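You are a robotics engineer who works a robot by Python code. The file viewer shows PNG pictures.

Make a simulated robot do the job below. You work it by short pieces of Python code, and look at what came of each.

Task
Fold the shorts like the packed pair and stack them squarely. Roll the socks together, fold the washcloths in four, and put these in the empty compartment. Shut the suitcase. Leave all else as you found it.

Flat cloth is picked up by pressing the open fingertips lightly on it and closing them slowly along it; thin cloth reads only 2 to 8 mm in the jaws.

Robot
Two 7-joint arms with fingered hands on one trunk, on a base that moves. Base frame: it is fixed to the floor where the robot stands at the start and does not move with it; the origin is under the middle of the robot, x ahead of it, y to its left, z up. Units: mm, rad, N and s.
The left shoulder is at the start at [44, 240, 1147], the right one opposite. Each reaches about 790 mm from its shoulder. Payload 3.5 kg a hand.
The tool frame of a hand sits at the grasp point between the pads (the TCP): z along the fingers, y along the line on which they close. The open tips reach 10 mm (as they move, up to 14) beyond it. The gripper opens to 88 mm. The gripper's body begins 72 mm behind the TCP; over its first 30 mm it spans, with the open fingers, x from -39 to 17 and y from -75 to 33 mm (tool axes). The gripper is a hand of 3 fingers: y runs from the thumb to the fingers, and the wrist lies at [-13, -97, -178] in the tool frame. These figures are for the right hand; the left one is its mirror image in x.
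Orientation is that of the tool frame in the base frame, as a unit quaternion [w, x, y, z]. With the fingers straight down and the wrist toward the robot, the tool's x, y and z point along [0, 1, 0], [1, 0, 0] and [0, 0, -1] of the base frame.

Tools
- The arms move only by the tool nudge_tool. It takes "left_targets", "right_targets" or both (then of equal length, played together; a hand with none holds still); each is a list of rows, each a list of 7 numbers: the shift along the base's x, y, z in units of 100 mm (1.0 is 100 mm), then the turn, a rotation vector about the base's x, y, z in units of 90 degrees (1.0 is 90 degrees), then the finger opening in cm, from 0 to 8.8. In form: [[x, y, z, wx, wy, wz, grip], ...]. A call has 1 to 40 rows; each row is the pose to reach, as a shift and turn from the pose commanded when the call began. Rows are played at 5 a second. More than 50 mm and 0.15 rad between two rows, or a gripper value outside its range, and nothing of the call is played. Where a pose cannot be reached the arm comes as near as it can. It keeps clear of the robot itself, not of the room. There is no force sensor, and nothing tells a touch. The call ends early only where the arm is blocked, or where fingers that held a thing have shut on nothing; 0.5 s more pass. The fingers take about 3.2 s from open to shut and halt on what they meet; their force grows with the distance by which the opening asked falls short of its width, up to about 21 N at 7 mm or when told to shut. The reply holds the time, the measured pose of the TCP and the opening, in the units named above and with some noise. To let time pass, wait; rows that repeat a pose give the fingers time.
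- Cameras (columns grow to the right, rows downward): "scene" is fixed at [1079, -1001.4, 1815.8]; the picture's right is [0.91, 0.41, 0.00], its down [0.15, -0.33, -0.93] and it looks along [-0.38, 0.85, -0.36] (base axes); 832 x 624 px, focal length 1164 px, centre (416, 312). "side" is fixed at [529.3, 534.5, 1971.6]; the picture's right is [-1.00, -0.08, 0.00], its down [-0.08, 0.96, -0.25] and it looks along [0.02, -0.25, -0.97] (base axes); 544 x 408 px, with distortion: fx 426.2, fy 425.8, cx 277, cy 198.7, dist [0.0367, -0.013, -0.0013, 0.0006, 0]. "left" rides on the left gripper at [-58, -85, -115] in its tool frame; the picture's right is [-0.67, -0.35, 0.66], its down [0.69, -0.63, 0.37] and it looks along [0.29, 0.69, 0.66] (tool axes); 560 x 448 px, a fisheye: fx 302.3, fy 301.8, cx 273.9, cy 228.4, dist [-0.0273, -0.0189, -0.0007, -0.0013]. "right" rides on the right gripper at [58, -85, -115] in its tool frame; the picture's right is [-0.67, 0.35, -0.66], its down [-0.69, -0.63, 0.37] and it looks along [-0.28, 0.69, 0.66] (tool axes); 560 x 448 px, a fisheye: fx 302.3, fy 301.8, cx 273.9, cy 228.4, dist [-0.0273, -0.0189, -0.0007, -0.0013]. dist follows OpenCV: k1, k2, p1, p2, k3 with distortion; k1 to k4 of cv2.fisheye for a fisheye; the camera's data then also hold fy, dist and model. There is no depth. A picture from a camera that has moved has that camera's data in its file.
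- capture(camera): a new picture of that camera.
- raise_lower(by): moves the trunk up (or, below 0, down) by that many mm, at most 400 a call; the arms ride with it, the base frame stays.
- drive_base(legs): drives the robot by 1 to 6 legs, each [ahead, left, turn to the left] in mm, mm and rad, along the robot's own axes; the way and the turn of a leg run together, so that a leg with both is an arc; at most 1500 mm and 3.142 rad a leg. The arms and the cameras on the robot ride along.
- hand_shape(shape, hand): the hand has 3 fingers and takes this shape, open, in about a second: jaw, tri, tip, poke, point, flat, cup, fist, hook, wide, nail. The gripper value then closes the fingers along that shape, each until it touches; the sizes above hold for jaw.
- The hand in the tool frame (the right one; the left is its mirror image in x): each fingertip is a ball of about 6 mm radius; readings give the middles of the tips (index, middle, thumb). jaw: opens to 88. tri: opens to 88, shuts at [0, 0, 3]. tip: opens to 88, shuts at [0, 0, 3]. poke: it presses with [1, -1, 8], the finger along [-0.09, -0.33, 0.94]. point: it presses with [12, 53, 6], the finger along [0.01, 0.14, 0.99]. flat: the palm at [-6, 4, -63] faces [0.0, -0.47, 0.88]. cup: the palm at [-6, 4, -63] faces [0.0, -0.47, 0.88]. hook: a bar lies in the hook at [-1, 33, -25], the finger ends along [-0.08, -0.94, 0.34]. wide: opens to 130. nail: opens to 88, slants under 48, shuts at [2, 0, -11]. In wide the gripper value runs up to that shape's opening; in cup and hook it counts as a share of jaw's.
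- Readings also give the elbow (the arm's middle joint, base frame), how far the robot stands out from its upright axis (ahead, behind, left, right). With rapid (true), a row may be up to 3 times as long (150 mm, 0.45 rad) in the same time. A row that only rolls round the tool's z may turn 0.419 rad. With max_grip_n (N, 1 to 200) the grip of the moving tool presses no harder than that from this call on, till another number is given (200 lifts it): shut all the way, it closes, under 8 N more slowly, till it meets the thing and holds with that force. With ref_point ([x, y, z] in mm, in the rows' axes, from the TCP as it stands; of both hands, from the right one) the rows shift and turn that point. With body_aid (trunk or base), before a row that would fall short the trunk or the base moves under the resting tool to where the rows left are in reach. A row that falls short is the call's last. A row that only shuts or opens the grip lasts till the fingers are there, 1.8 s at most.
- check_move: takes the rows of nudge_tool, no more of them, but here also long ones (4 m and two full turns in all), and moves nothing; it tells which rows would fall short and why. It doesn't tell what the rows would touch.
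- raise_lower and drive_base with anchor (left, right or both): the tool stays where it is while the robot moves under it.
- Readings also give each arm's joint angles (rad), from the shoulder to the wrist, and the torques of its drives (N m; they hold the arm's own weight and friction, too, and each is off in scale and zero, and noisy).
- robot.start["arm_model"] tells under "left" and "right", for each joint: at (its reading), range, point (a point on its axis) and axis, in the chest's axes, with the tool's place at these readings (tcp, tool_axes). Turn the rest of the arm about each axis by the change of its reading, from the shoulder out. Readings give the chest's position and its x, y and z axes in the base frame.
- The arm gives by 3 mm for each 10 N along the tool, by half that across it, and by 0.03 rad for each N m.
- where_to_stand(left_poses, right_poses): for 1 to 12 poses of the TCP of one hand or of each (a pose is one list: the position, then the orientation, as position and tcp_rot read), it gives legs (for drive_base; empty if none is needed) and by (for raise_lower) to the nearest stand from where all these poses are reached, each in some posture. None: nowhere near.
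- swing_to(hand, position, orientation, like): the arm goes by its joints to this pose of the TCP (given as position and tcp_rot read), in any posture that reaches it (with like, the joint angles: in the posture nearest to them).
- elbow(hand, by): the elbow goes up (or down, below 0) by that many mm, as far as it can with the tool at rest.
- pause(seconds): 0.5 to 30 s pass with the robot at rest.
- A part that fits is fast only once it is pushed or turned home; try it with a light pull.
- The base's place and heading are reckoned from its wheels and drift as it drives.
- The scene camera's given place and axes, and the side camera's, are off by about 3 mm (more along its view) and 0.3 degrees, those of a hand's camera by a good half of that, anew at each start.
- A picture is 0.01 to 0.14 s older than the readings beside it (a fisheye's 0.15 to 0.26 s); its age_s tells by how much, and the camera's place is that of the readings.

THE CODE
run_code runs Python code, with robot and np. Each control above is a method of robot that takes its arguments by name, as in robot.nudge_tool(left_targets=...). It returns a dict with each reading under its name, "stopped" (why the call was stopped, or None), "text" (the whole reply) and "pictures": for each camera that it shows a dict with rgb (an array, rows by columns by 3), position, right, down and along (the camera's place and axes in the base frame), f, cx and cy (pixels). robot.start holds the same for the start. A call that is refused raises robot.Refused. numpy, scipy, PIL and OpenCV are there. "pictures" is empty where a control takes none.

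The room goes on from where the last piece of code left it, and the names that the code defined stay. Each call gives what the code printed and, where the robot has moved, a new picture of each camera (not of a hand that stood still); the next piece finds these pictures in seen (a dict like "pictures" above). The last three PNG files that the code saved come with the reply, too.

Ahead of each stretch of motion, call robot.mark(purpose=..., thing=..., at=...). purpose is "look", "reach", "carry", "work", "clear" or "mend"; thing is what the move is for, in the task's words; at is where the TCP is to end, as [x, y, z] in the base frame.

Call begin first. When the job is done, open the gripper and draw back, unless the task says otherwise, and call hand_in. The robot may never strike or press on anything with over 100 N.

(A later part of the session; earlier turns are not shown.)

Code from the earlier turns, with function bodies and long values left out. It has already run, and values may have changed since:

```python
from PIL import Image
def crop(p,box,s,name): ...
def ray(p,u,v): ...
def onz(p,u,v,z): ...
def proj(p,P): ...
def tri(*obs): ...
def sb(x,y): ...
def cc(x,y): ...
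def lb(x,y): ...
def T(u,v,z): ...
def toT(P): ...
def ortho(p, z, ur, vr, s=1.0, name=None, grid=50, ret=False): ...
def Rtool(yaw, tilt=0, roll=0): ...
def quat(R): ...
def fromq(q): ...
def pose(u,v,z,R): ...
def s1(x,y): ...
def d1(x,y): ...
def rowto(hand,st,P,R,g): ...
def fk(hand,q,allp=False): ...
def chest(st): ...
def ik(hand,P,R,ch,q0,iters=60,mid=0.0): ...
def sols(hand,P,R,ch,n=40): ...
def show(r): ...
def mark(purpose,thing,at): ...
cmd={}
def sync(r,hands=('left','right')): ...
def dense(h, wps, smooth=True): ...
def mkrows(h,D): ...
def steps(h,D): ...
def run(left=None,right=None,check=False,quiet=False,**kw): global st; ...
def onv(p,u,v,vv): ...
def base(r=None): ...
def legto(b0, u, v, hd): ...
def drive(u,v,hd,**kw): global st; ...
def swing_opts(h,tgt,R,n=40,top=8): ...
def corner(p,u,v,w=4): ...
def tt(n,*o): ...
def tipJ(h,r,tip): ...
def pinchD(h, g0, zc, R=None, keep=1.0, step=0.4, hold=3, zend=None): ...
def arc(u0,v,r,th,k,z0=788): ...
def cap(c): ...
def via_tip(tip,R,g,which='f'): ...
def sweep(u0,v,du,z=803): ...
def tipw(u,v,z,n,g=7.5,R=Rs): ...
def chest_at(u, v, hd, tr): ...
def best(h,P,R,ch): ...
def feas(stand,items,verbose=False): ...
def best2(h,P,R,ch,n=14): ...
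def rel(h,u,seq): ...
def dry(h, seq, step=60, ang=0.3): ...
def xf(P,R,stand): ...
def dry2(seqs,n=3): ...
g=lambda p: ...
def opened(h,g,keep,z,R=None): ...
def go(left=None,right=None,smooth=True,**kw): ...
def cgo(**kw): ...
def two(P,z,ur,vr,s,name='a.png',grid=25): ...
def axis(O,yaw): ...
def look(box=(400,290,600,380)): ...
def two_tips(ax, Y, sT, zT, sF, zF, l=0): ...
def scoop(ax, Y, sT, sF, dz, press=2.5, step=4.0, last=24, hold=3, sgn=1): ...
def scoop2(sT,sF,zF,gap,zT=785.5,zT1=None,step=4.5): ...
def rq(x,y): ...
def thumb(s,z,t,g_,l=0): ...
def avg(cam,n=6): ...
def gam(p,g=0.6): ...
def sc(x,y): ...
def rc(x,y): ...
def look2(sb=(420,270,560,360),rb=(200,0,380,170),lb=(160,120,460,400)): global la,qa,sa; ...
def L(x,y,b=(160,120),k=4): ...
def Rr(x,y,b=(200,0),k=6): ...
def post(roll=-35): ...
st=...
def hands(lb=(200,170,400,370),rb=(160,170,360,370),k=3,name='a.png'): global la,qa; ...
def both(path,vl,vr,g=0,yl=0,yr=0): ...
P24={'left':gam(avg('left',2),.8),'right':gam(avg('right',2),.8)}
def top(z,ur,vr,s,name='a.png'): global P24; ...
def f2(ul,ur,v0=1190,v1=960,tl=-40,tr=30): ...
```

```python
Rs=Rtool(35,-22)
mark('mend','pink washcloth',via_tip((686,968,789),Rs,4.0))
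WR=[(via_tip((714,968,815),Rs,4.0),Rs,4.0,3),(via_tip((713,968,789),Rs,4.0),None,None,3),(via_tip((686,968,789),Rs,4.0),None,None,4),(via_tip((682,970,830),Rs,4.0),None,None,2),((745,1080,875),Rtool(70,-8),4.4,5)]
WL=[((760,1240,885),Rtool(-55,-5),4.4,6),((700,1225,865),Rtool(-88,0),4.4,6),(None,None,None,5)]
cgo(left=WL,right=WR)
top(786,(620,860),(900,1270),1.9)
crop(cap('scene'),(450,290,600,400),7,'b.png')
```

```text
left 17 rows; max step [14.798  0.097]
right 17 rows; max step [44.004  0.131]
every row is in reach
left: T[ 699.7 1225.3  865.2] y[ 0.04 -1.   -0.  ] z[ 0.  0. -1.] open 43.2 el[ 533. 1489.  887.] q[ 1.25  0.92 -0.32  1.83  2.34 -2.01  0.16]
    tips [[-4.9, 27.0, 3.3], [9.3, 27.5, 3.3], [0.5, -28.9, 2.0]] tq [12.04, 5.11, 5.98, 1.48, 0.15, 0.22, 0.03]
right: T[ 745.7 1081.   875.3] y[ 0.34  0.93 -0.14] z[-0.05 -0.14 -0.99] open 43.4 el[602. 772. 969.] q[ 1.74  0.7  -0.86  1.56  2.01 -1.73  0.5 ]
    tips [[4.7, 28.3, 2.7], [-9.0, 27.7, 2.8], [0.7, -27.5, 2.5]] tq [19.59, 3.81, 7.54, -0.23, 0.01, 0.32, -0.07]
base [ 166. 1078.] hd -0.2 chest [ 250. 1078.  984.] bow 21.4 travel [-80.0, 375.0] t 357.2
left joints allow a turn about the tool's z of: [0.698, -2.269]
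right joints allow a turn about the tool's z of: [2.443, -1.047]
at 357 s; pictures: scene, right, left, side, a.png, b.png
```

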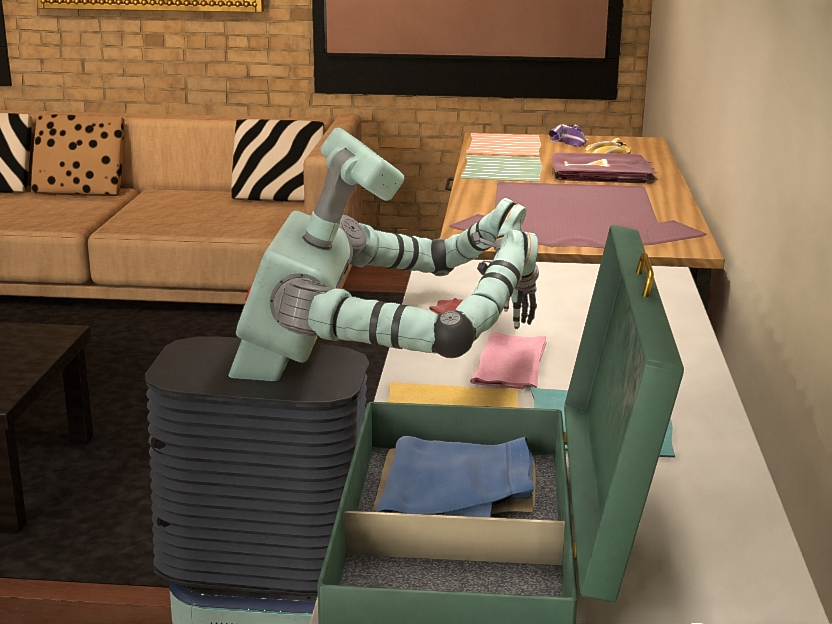

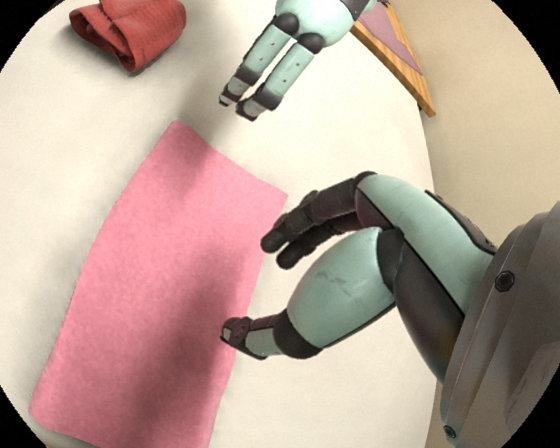

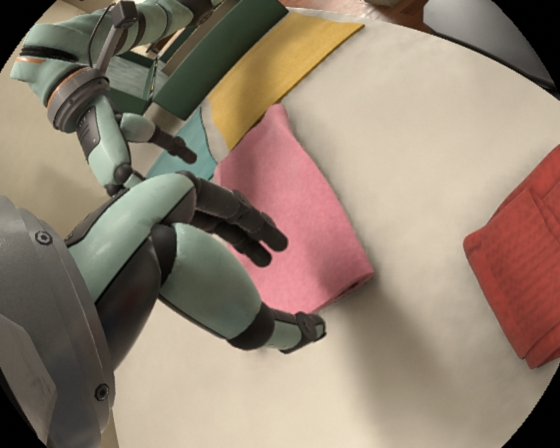

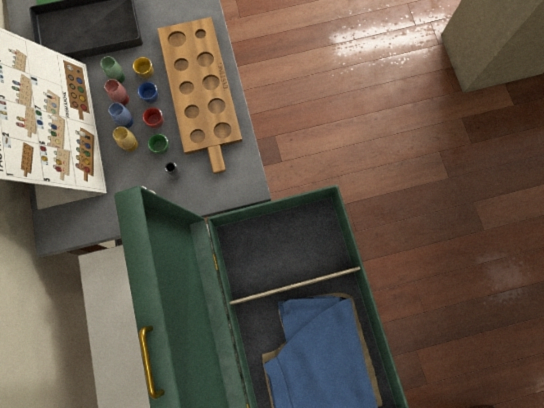

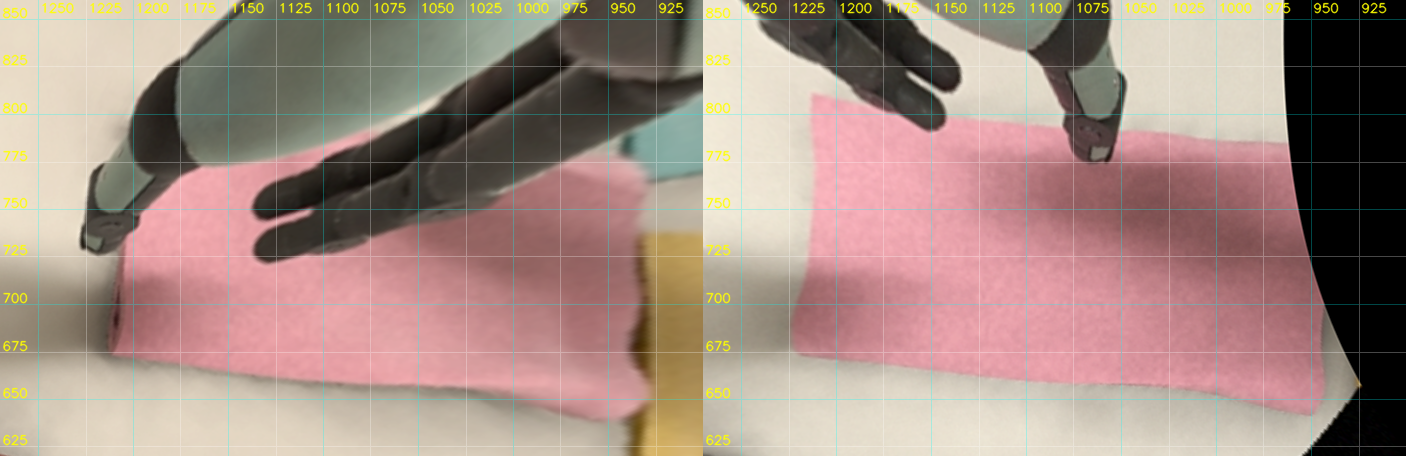

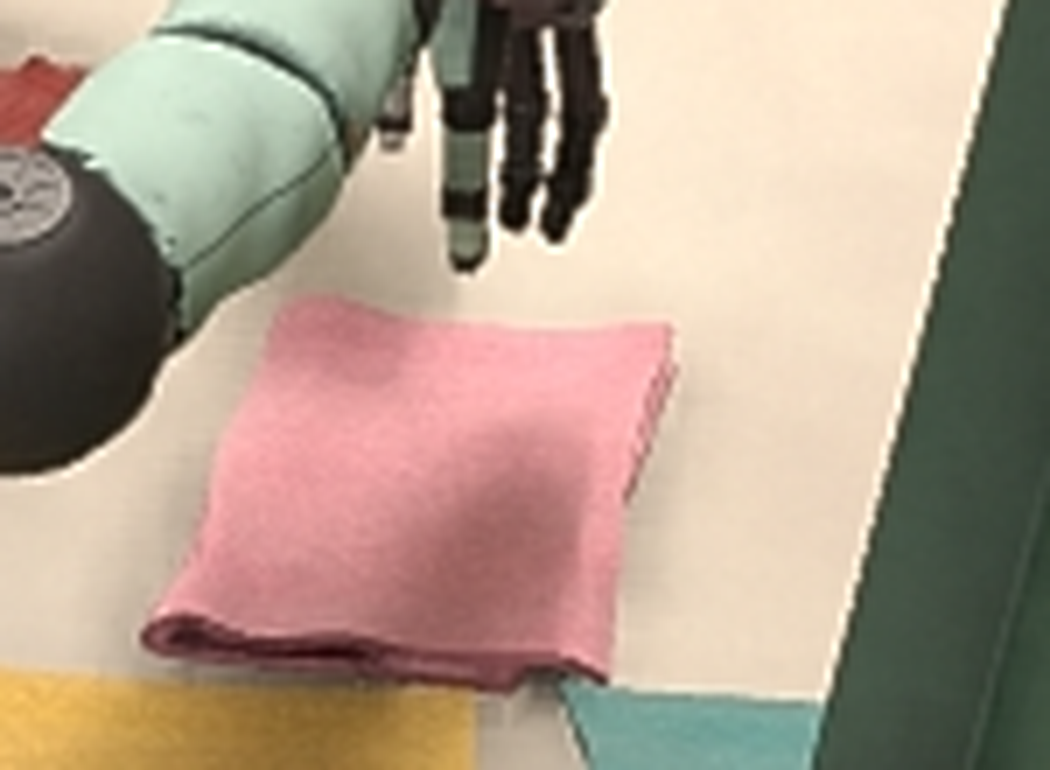

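```python
st=robot.elbow(hand='left',by=90);print(toT(st['left_elbow']).round(),st['stopped'])
ax=axis((784,962),-3);Y=-3
mark('mend','pink washcloth',ax(-22,789))
ok=cgo(left=[((696,1200,830),Rtool(-92,2.5),4.4,7),((695,1196,790.3),None,None,4)],right=[two_tips(ax,Y,-34,830,14,822)+(8,),two_tips(ax,Y,-34,793,13,782.5)+(3,)])
if ok:
    DR=[two_tips(ax,Y,-34,793,13-28*f,782.5+2*f**4) for f in np.linspace(0,1,9)[1:]]
    DR+=[(DR[-1][0]+[-2,0,1],DR[-1][1],0.0)]*3
    DL=pinchD('left',4.4,790,keep=-1,hold=3)
    run(DL,DR)
hands();crop(cap('scene'),(450,290,600,400),7,'b.png')
```

```text
[ 516. 1530.  981.] None
left 12 rows; max step [13.316  0.01 ]
right 12 rows; max step [20.901  0.142]
every row is in reach
left: T[ 694.9 1195.5  792.9] y[-0.03 -1.    0.04] z[-0.   -0.04 -1.  ] open 43.4 el[ 523. 1517.  930.] q[ 1.35  1.11 -0.82  1.84  2.24 -1.38 -0.3 ]
    tips [[-4.9, 27.0, 3.3], [9.1, 27.0, 3.6], [0.5, -28.9, 2.0]] tq [9.76, 5.06, 4.86, 1.09, -0.22, -0.16, 0.04]
right: T[775.1 962.9 793.9] y[ 0.98 -0.06 -0.21] z[-0.21  0.01 -0.98] open 37.1 el[575. 702. 977.] q[ 1.69  0.95 -1.14  1.76  1.69 -1.78  1.79]
    tips [[5.0, 23.4, 2.9], [-9.9, 23.9, 2.5], [0.3, -24.9, 3.0]] tq [13.16, 2.93, 4.12, -0.16, 0.58, 0.15, -0.16]
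base [ 166. 1078.] hd -0.2 chest [ 249. 1077.  985.] bow 21.3 travel [-80.0, 375.0] t 361.2
left joints allow a turn about the tool's z of: [1.047, -2.269]
right joints allow a turn about the tool's z of: [1.396, -2.269]
left: T[ 694.2 1175.5  792.7] y[-0.03 -1.    0.04] z[ 0.   -0.04 -1.  ] open 10.1 el[ 533. 1506.  927.] q[ 1.38  1.07 -0.84  1.84  2.2  -1.37 -0.25]
    tips [[-2.1, 10.2, 3.5], [9.1, 7.6, 1.0], [-1.4, -3.6, 0.1]] tq [10.65, 3.91, 4.73, 0.04, -0.42, -0.15, -0.02]
right: T[758.8 963.9 793.2] y[ 0.91 -0.05 -0.41] z[-0.41  0.03 -0.91] open 4.7 el[581. 712. 984.] q[ 1.73  0.93 -1.16  1.64  1.94 -1.85  1.74]
    tips [[4.2, 8.1, 3.3], [-9.3, 4.8, 2.5], [1.4, -5.0, 1.3]] tq [18.56, 4.06, 7.34, -0.73, -0.04, 0.06, -0.06]
base [ 166. 1078.] hd -0.2 chest [ 249. 1077.  984.] bow 21.3 travel [-80.0, 375.0] t 364.0
left joints allow a turn about the tool's z of: [1.047, -2.269]
right joints allow a turn about the tool's z of: [1.396, -1.92]
at 364 s; pictures: scene, right, left, side, a.png, b.png
```

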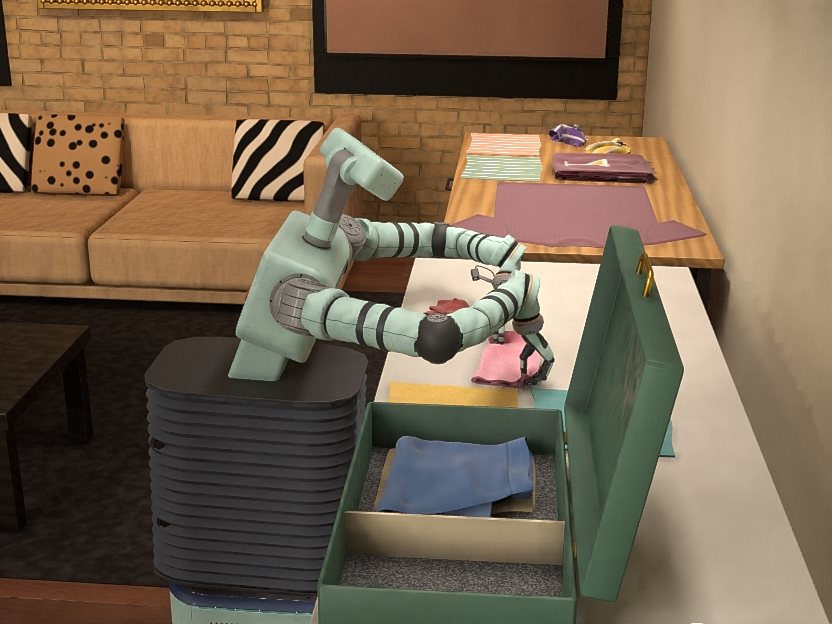

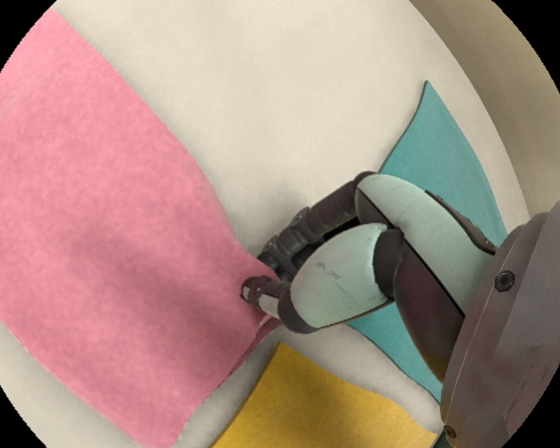

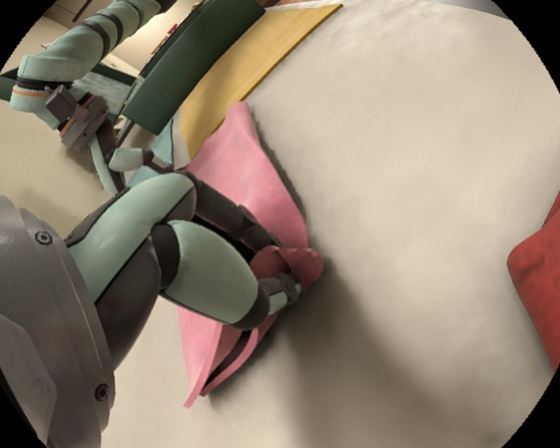

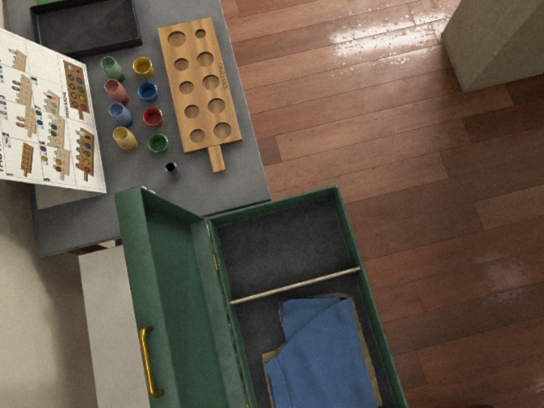

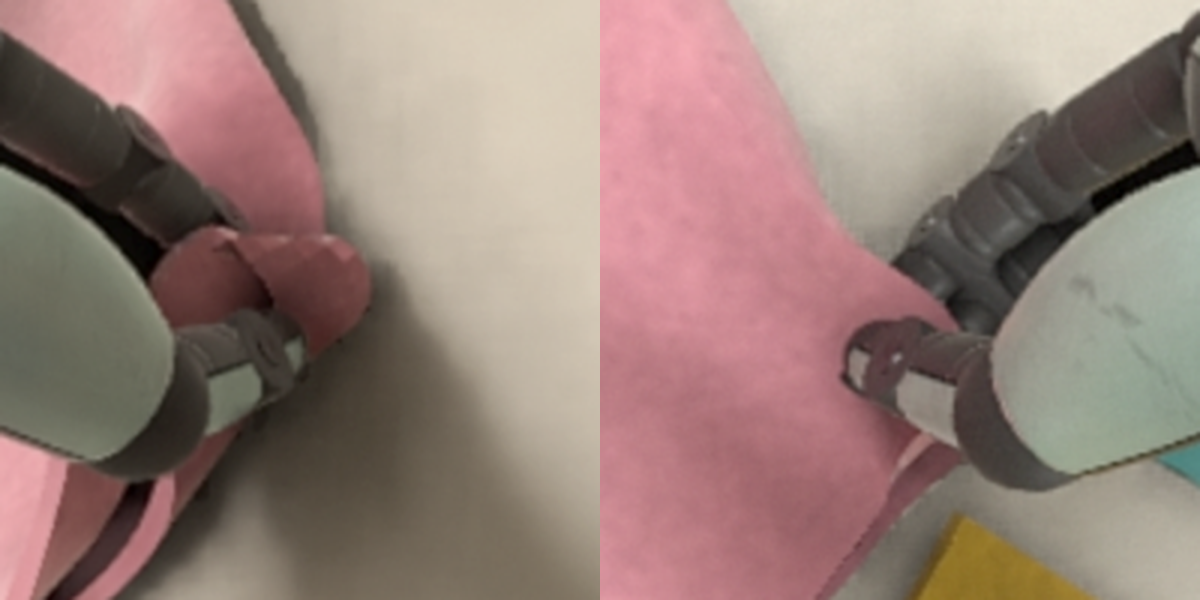

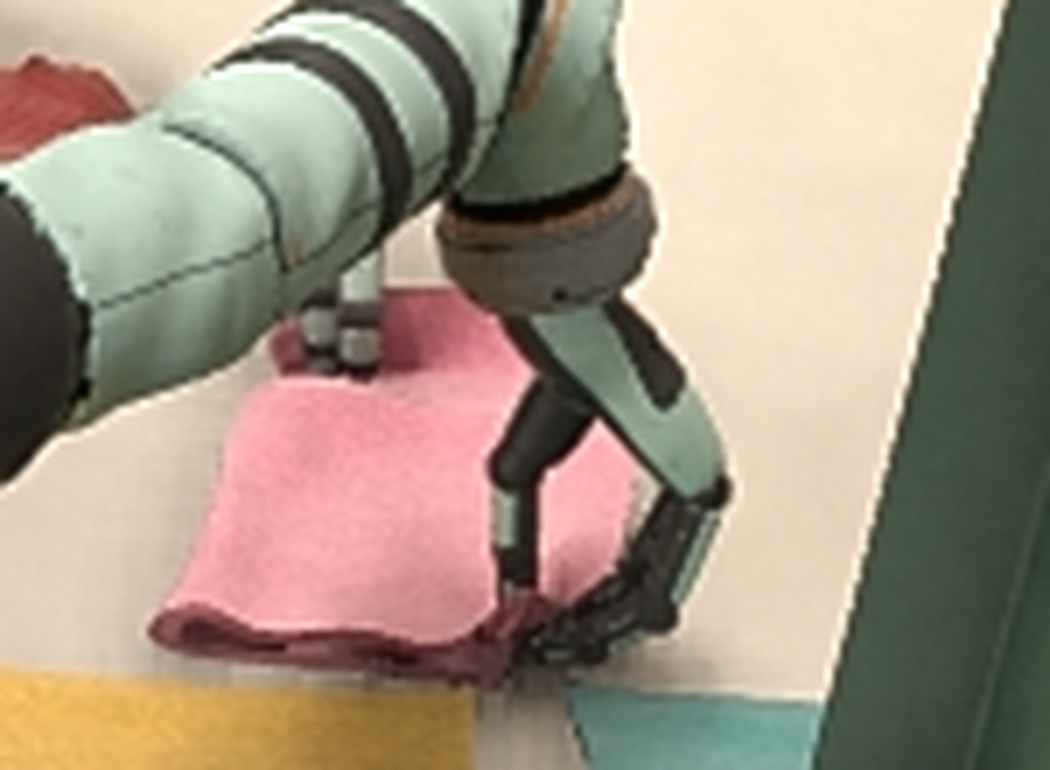

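```python
import linecache
print(cmd['left'][0],cmd['right'][0],base())
sa=avg('scene',3);da=avg('side',3)
Image.fromarray(gam(sa,.8)['rgb']).save('a.png')
crop(gam(da,.8),(0,0,544,408),2,'b.png')
la=gam(avg('left',2),.8);qa=gam(avg('right',2),.8)
Image.fromarray(np.hstack([la['rgb'],qa['rgb']])).resize((1680,672),Image.LANCZOS).save('c.png')
ks=sorted([k for k in linecache.cache if k.startswith('code')],key=lambda k:int(k[4:]) if k[4:].isdigit() else 0)
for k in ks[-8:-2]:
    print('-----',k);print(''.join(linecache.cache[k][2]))
```

```text
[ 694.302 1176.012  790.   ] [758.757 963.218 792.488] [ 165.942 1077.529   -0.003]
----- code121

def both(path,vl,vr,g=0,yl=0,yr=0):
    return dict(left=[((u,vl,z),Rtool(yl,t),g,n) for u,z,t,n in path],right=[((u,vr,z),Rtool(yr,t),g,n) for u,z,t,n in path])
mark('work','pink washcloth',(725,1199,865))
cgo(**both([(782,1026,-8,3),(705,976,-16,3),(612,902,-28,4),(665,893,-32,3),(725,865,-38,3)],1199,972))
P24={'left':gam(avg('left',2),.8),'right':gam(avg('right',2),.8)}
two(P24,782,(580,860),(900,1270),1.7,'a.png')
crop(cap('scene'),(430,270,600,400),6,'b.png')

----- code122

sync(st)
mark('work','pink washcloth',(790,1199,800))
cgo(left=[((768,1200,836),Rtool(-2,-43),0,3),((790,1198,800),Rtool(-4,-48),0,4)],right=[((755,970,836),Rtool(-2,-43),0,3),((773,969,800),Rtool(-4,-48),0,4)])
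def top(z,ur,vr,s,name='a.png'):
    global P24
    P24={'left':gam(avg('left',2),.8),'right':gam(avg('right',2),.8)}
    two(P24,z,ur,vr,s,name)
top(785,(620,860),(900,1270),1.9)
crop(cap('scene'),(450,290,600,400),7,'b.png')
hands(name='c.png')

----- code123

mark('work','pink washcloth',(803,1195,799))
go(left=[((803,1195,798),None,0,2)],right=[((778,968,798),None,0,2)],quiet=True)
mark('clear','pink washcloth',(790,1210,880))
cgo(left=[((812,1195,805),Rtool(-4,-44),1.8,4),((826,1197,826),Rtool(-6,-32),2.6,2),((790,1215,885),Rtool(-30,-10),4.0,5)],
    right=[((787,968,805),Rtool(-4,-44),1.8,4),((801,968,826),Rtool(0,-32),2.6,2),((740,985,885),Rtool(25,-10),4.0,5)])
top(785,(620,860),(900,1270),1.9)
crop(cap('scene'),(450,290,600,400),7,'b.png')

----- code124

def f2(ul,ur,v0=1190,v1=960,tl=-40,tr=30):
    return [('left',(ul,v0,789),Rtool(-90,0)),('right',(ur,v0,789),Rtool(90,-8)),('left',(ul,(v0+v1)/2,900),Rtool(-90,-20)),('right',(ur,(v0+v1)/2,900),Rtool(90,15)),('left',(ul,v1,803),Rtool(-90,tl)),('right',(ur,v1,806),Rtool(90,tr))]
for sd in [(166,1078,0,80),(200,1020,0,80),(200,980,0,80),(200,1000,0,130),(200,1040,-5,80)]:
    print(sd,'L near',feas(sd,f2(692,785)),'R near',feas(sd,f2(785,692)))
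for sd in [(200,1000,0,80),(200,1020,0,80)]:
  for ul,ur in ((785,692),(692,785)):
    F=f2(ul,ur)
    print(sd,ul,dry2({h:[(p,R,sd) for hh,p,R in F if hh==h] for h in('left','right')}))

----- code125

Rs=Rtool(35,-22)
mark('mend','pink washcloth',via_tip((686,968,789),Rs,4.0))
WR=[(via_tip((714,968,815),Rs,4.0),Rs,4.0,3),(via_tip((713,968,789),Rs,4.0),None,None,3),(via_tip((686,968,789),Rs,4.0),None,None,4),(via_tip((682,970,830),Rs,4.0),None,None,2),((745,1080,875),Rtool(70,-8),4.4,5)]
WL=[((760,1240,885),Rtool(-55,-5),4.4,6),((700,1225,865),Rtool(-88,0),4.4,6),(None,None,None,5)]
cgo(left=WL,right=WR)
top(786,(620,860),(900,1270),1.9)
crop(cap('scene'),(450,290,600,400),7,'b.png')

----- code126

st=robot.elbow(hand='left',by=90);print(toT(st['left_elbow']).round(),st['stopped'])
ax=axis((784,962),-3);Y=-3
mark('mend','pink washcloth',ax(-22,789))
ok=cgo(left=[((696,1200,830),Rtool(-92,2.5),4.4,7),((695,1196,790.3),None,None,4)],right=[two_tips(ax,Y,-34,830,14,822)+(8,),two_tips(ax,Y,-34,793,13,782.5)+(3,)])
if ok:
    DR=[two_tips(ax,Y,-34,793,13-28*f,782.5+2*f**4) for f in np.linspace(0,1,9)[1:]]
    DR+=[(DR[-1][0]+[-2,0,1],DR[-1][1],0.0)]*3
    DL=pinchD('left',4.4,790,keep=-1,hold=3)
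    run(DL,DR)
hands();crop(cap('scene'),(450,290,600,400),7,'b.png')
at 364 s; pictures: a.png, b.png, c.png
```

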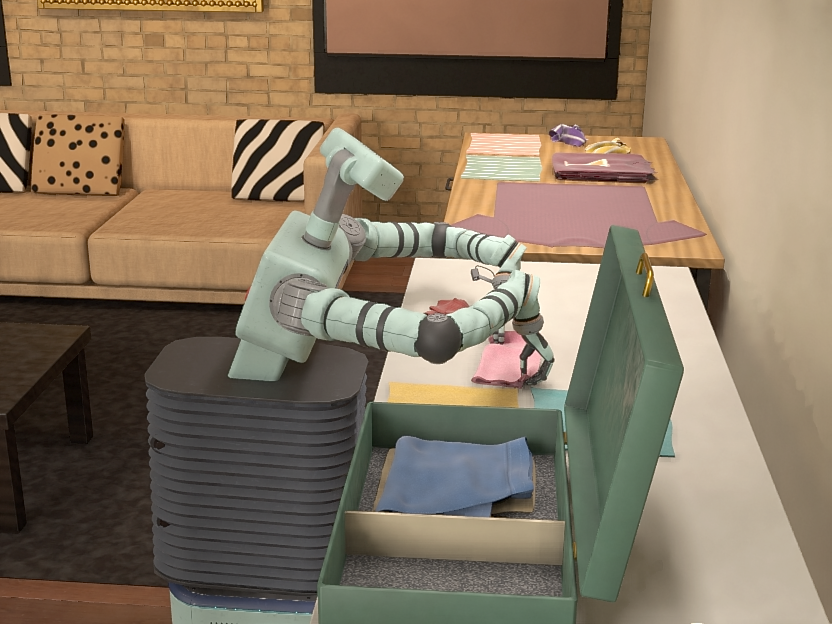

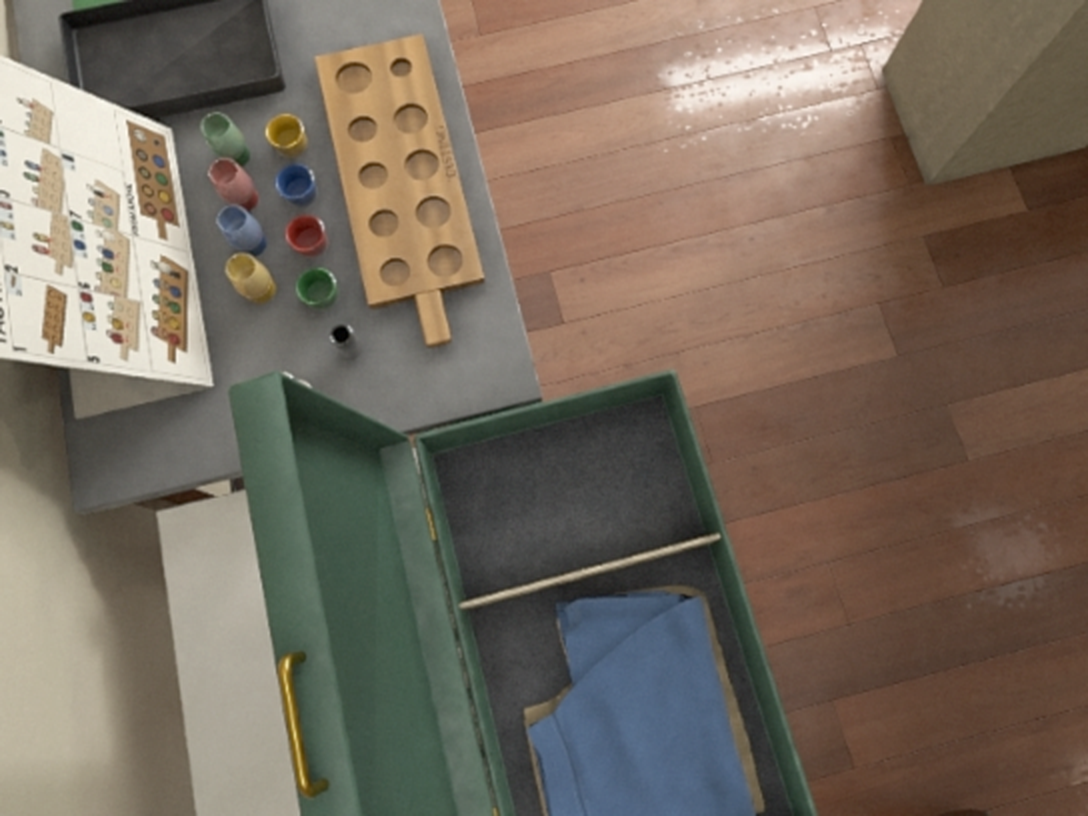

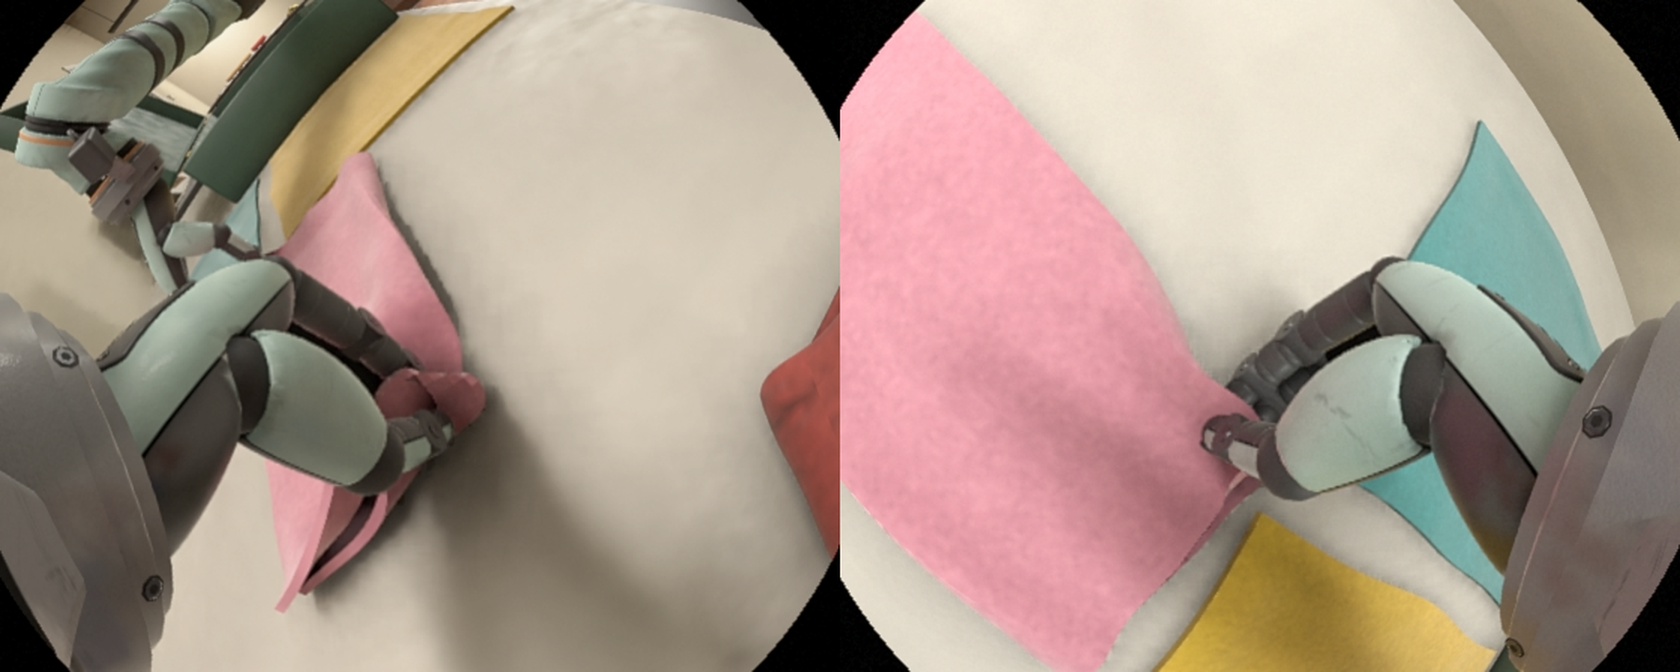

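```python
mark('mend','pink washcloth',(715,955,870))
cgo(right=[((745,960,830),Rtool(-3,-28),0,3),((706,955,872),Rtool(-3,-34),0,4)])
la=gam(avg('left',2),.8);qa=gam(avg('right',2),.8)
Image.fromarray(np.hstack([la['rgb'],qa['rgb']])).resize((1680,672),Image.LANCZOS).save('c.png')
crop(cap('scene'),(450,290,600,400),7,'b.png')
two({'left':la,'right':qa},781,(600,860),(890,1270),1.8)
```

```text
right 7 rows; max step [18.989  0.026]
every row is in reach
left: T[ 693.8 1175.1  792.9] y[-0.03 -1.    0.04] z[-0.   -0.04 -1.  ] open 9.5 el[ 533. 1506.  927.] q[ 1.38  1.07 -0.84  1.84  2.2  -1.37 -0.25]
    tips [[-2.1, 10.2, 3.5], [9.0, 7.9, 1.4], [-0.3, -4.2, -0.4]] tq [10.47, 4.89, 4.29, 0.11, -0.46, -0.15, 0.05]
right: T[706.3 955.3 872.6] y[ 0.83 -0.04 -0.56] z[-0.56  0.04 -0.83] open 2.5 el[ 568.  699. 1042.] q[ 1.93  1.03 -1.21  1.7   2.38 -2.03  1.84]
    tips [[5.7, 7.8, 2.8], [-9.0, 4.1, 1.6], [2.9, -5.6, 0.8]] tq [18.37, 3.47, 7.26, -1.61, 0.04, -0.07, -0.08]
base [ 166. 1078.] hd -0.2 chest [ 249. 1077.  984.] bow 21.3 travel [-80.0, 375.0] t 365.9
right joints allow a turn about the tool's z of: [0.873, -1.571]
at 366 s; pictures: scene, right, side, c.png, b.png, a.png
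```

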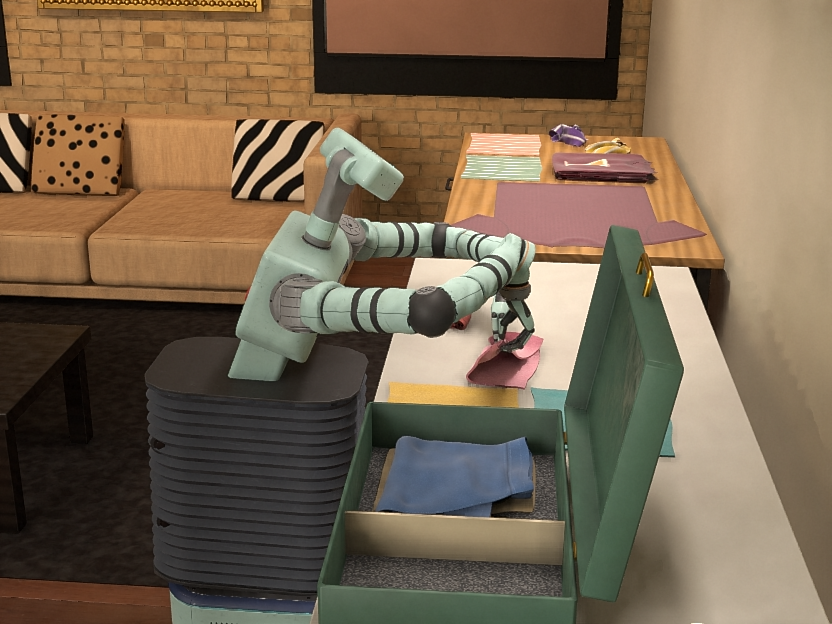

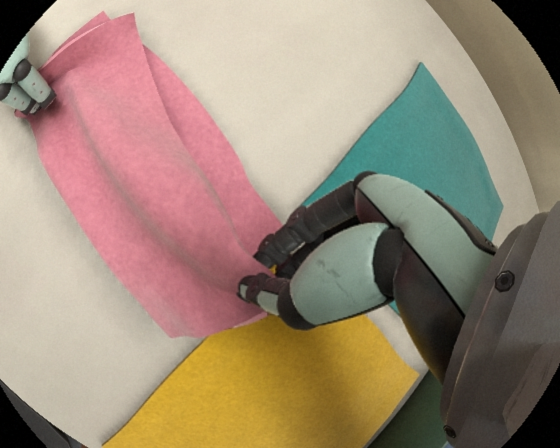

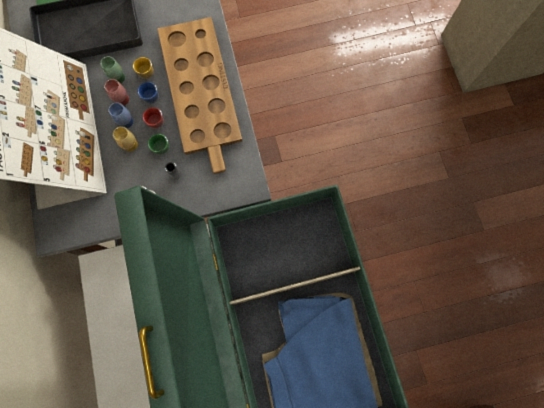

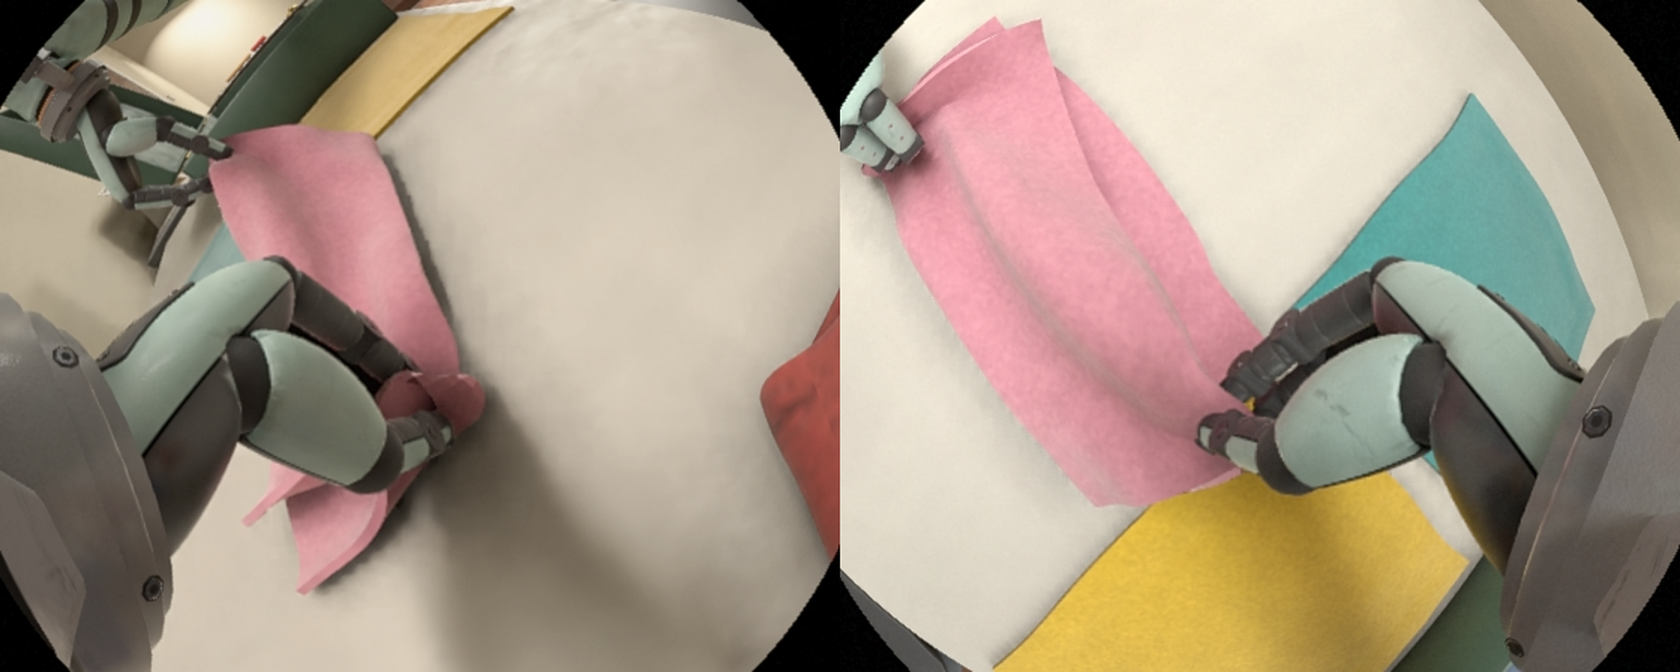

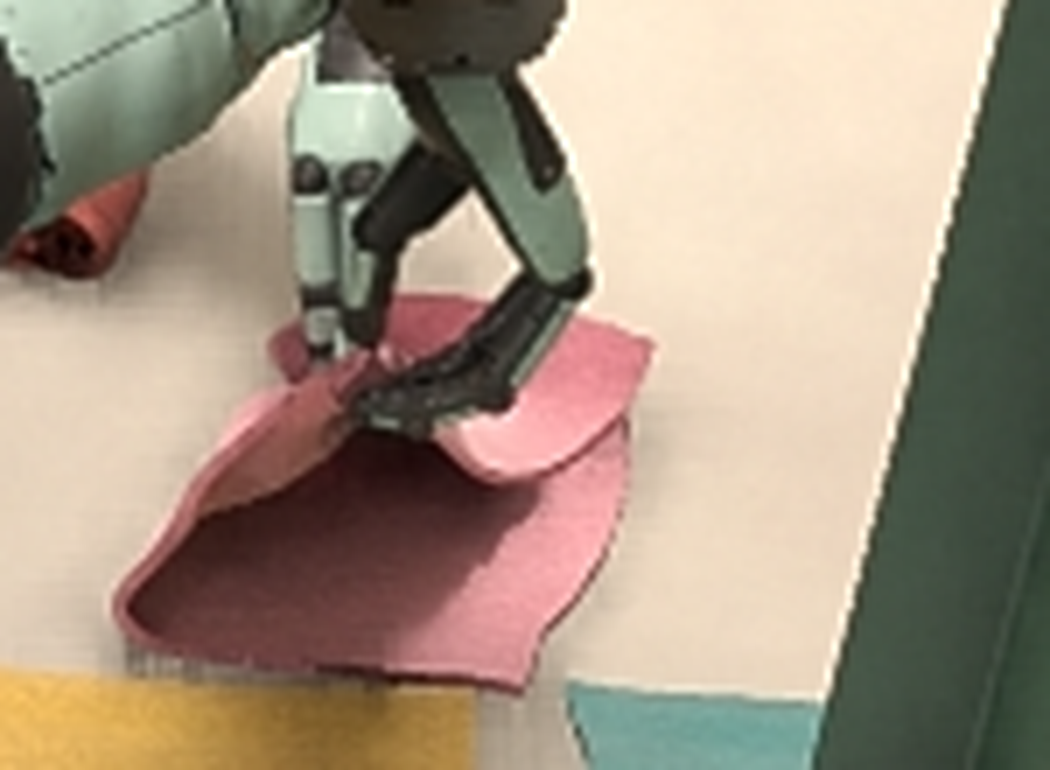

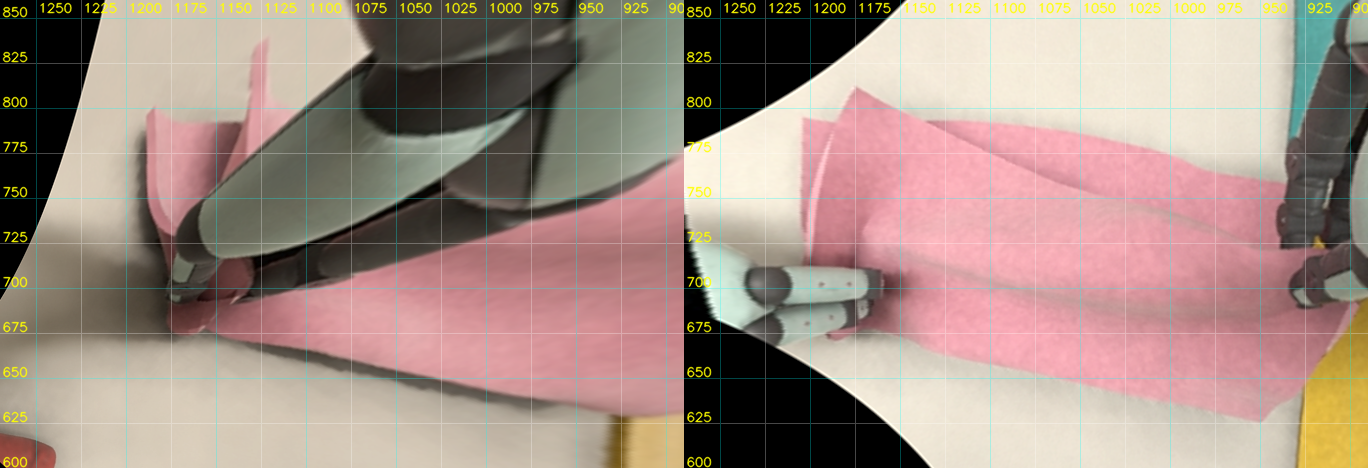

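```python
mark('mend','pink washcloth',(743,955,798))
cgo(right=[((712,956,840),Rtool(-5,-40),0,3),((728,956,812),Rtool(-6,-44),0,3),((743,956,798),Rtool(-6,-45),0,2)])
la=gam(avg('left',2),.8);qa=gam(avg('right',2),.8)
crop(cap('scene'),(450,290,600,400),7,'b.png')
two({'left':la,'right':qa},785,(600,860),(890,1270),1.8)
```

```text
right 8 rows; max step [13.393  0.037]
every row is in reach
left: T[ 693.9 1175.2  793.1] y[-0.03 -1.    0.04] z[-0.   -0.04 -1.  ] open 7.9 el[ 533. 1506.  928.] q[ 1.38  1.07 -0.85  1.84  2.2  -1.37 -0.25]
    tips [[-0.2, 10.3, 2.8], [9.0, 7.9, 1.4], [-0.4, -2.7, 0.4]] tq [9.46, 4.35, 4.28, 0.03, -0.45, -0.16, 0.01]
right: T[742.7 956.2 798.2] y[ 0.7  -0.08 -0.71] z[-0.7   0.07 -0.71] open 0.7 el[590. 735. 992.] q[ 1.79  0.86 -1.24  1.35  2.38 -2.05  1.68]
    tips [[5.7, 7.8, 2.4], [-9.8, 2.9, 1.4], [3.3, -5.1, 2.2]] tq [20.2, 4.93, 7.35, -0.46, 0.03, 0.1, -0.05]
base [ 166. 1078.] hd -0.2 chest [ 249. 1077.  985.] bow 21.3 travel [-80.0, 375.0] t 368.0
right joints allow a turn about the tool's z of: [0.873, -1.571]
at 368 s; pictures: scene, right, side, b.png, a.png
```

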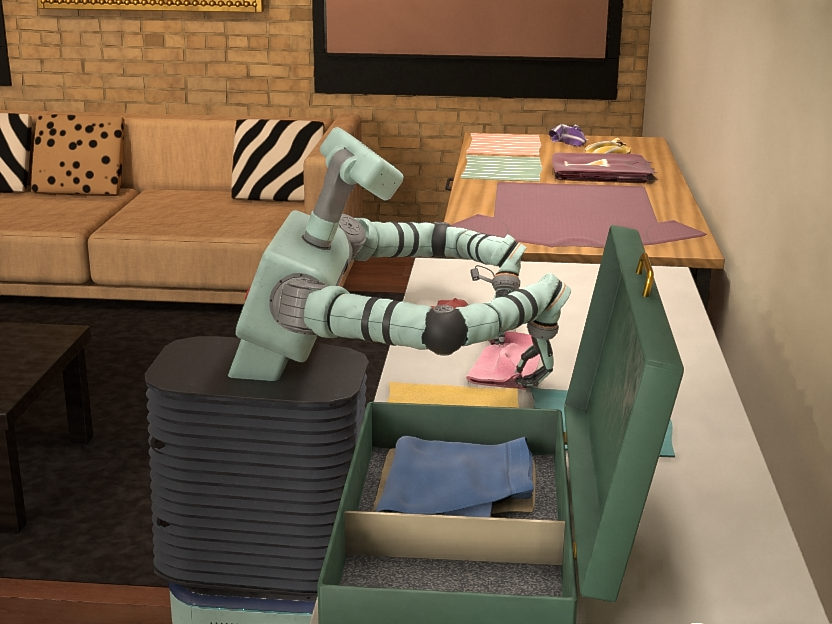

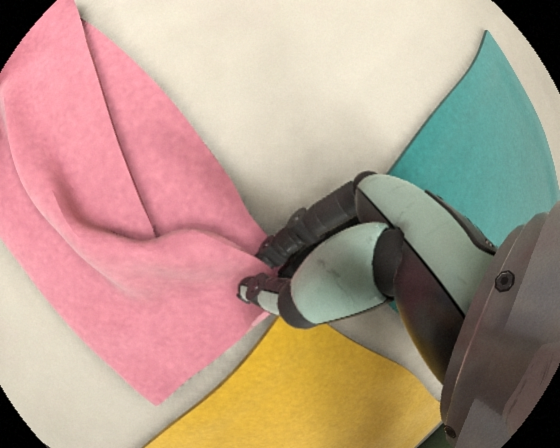

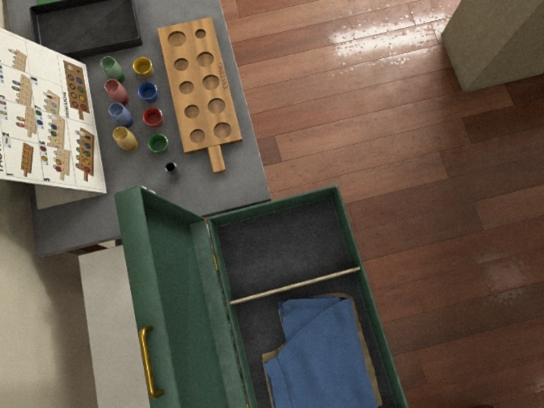

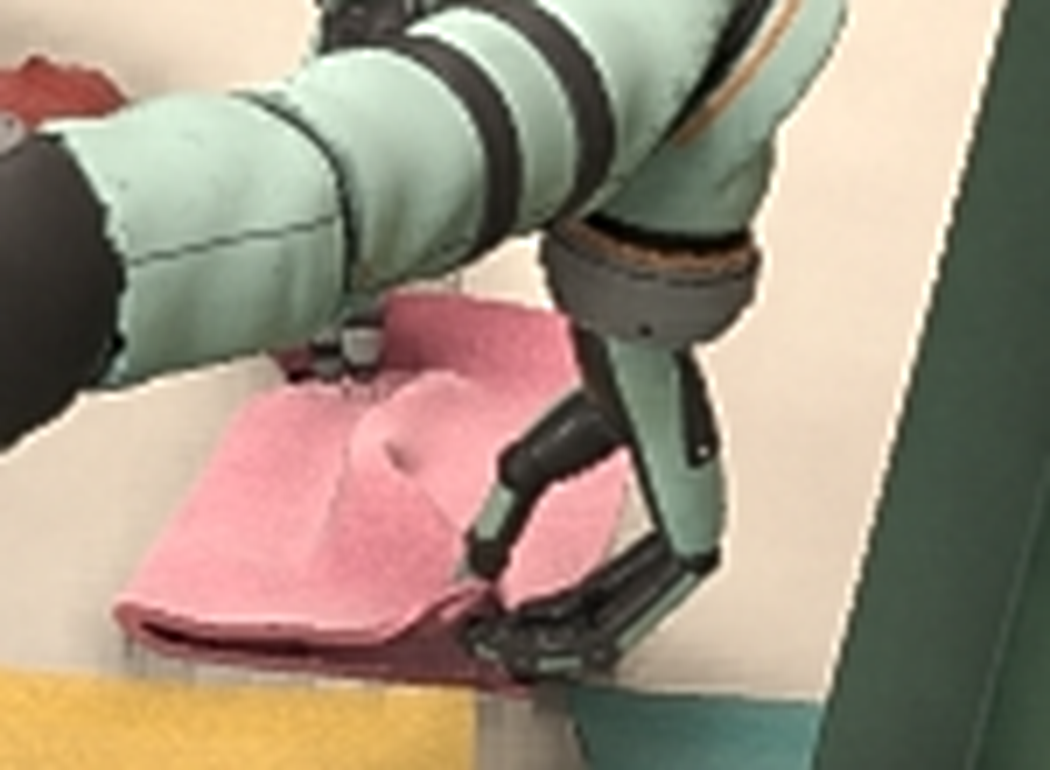

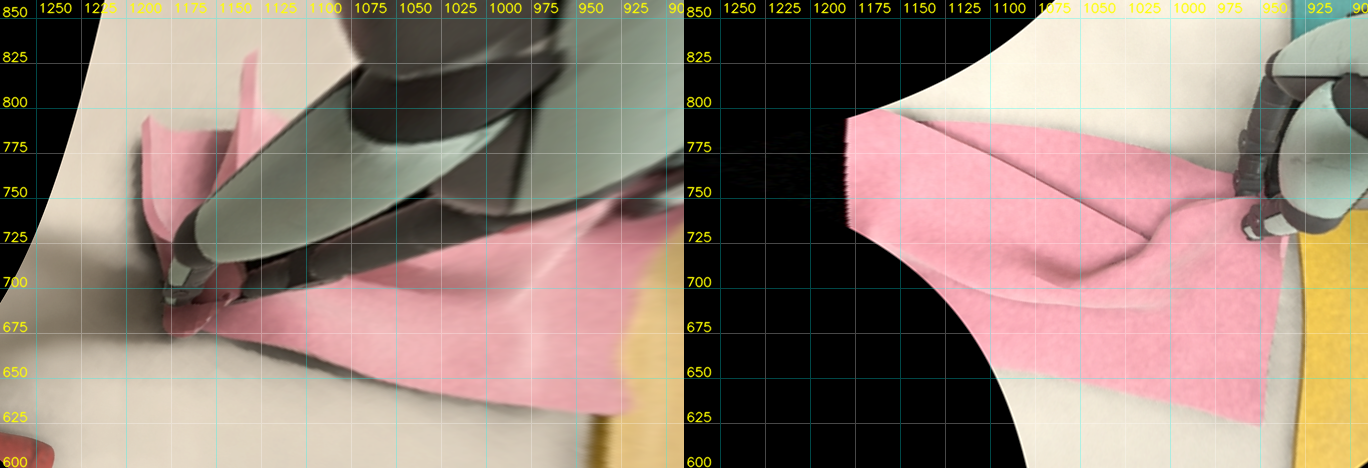

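```python
la=gam(avg('left',3),.8);qa=gam(avg('right',3),.8);sa=gam(avg('scene',4),.8)
crop(la,(120,200,380,448),4,'a.png');crop(qa,(0,0,320,420),3,'b.png')
```

```text
at 368 s; pictures: a.png, b.png
```

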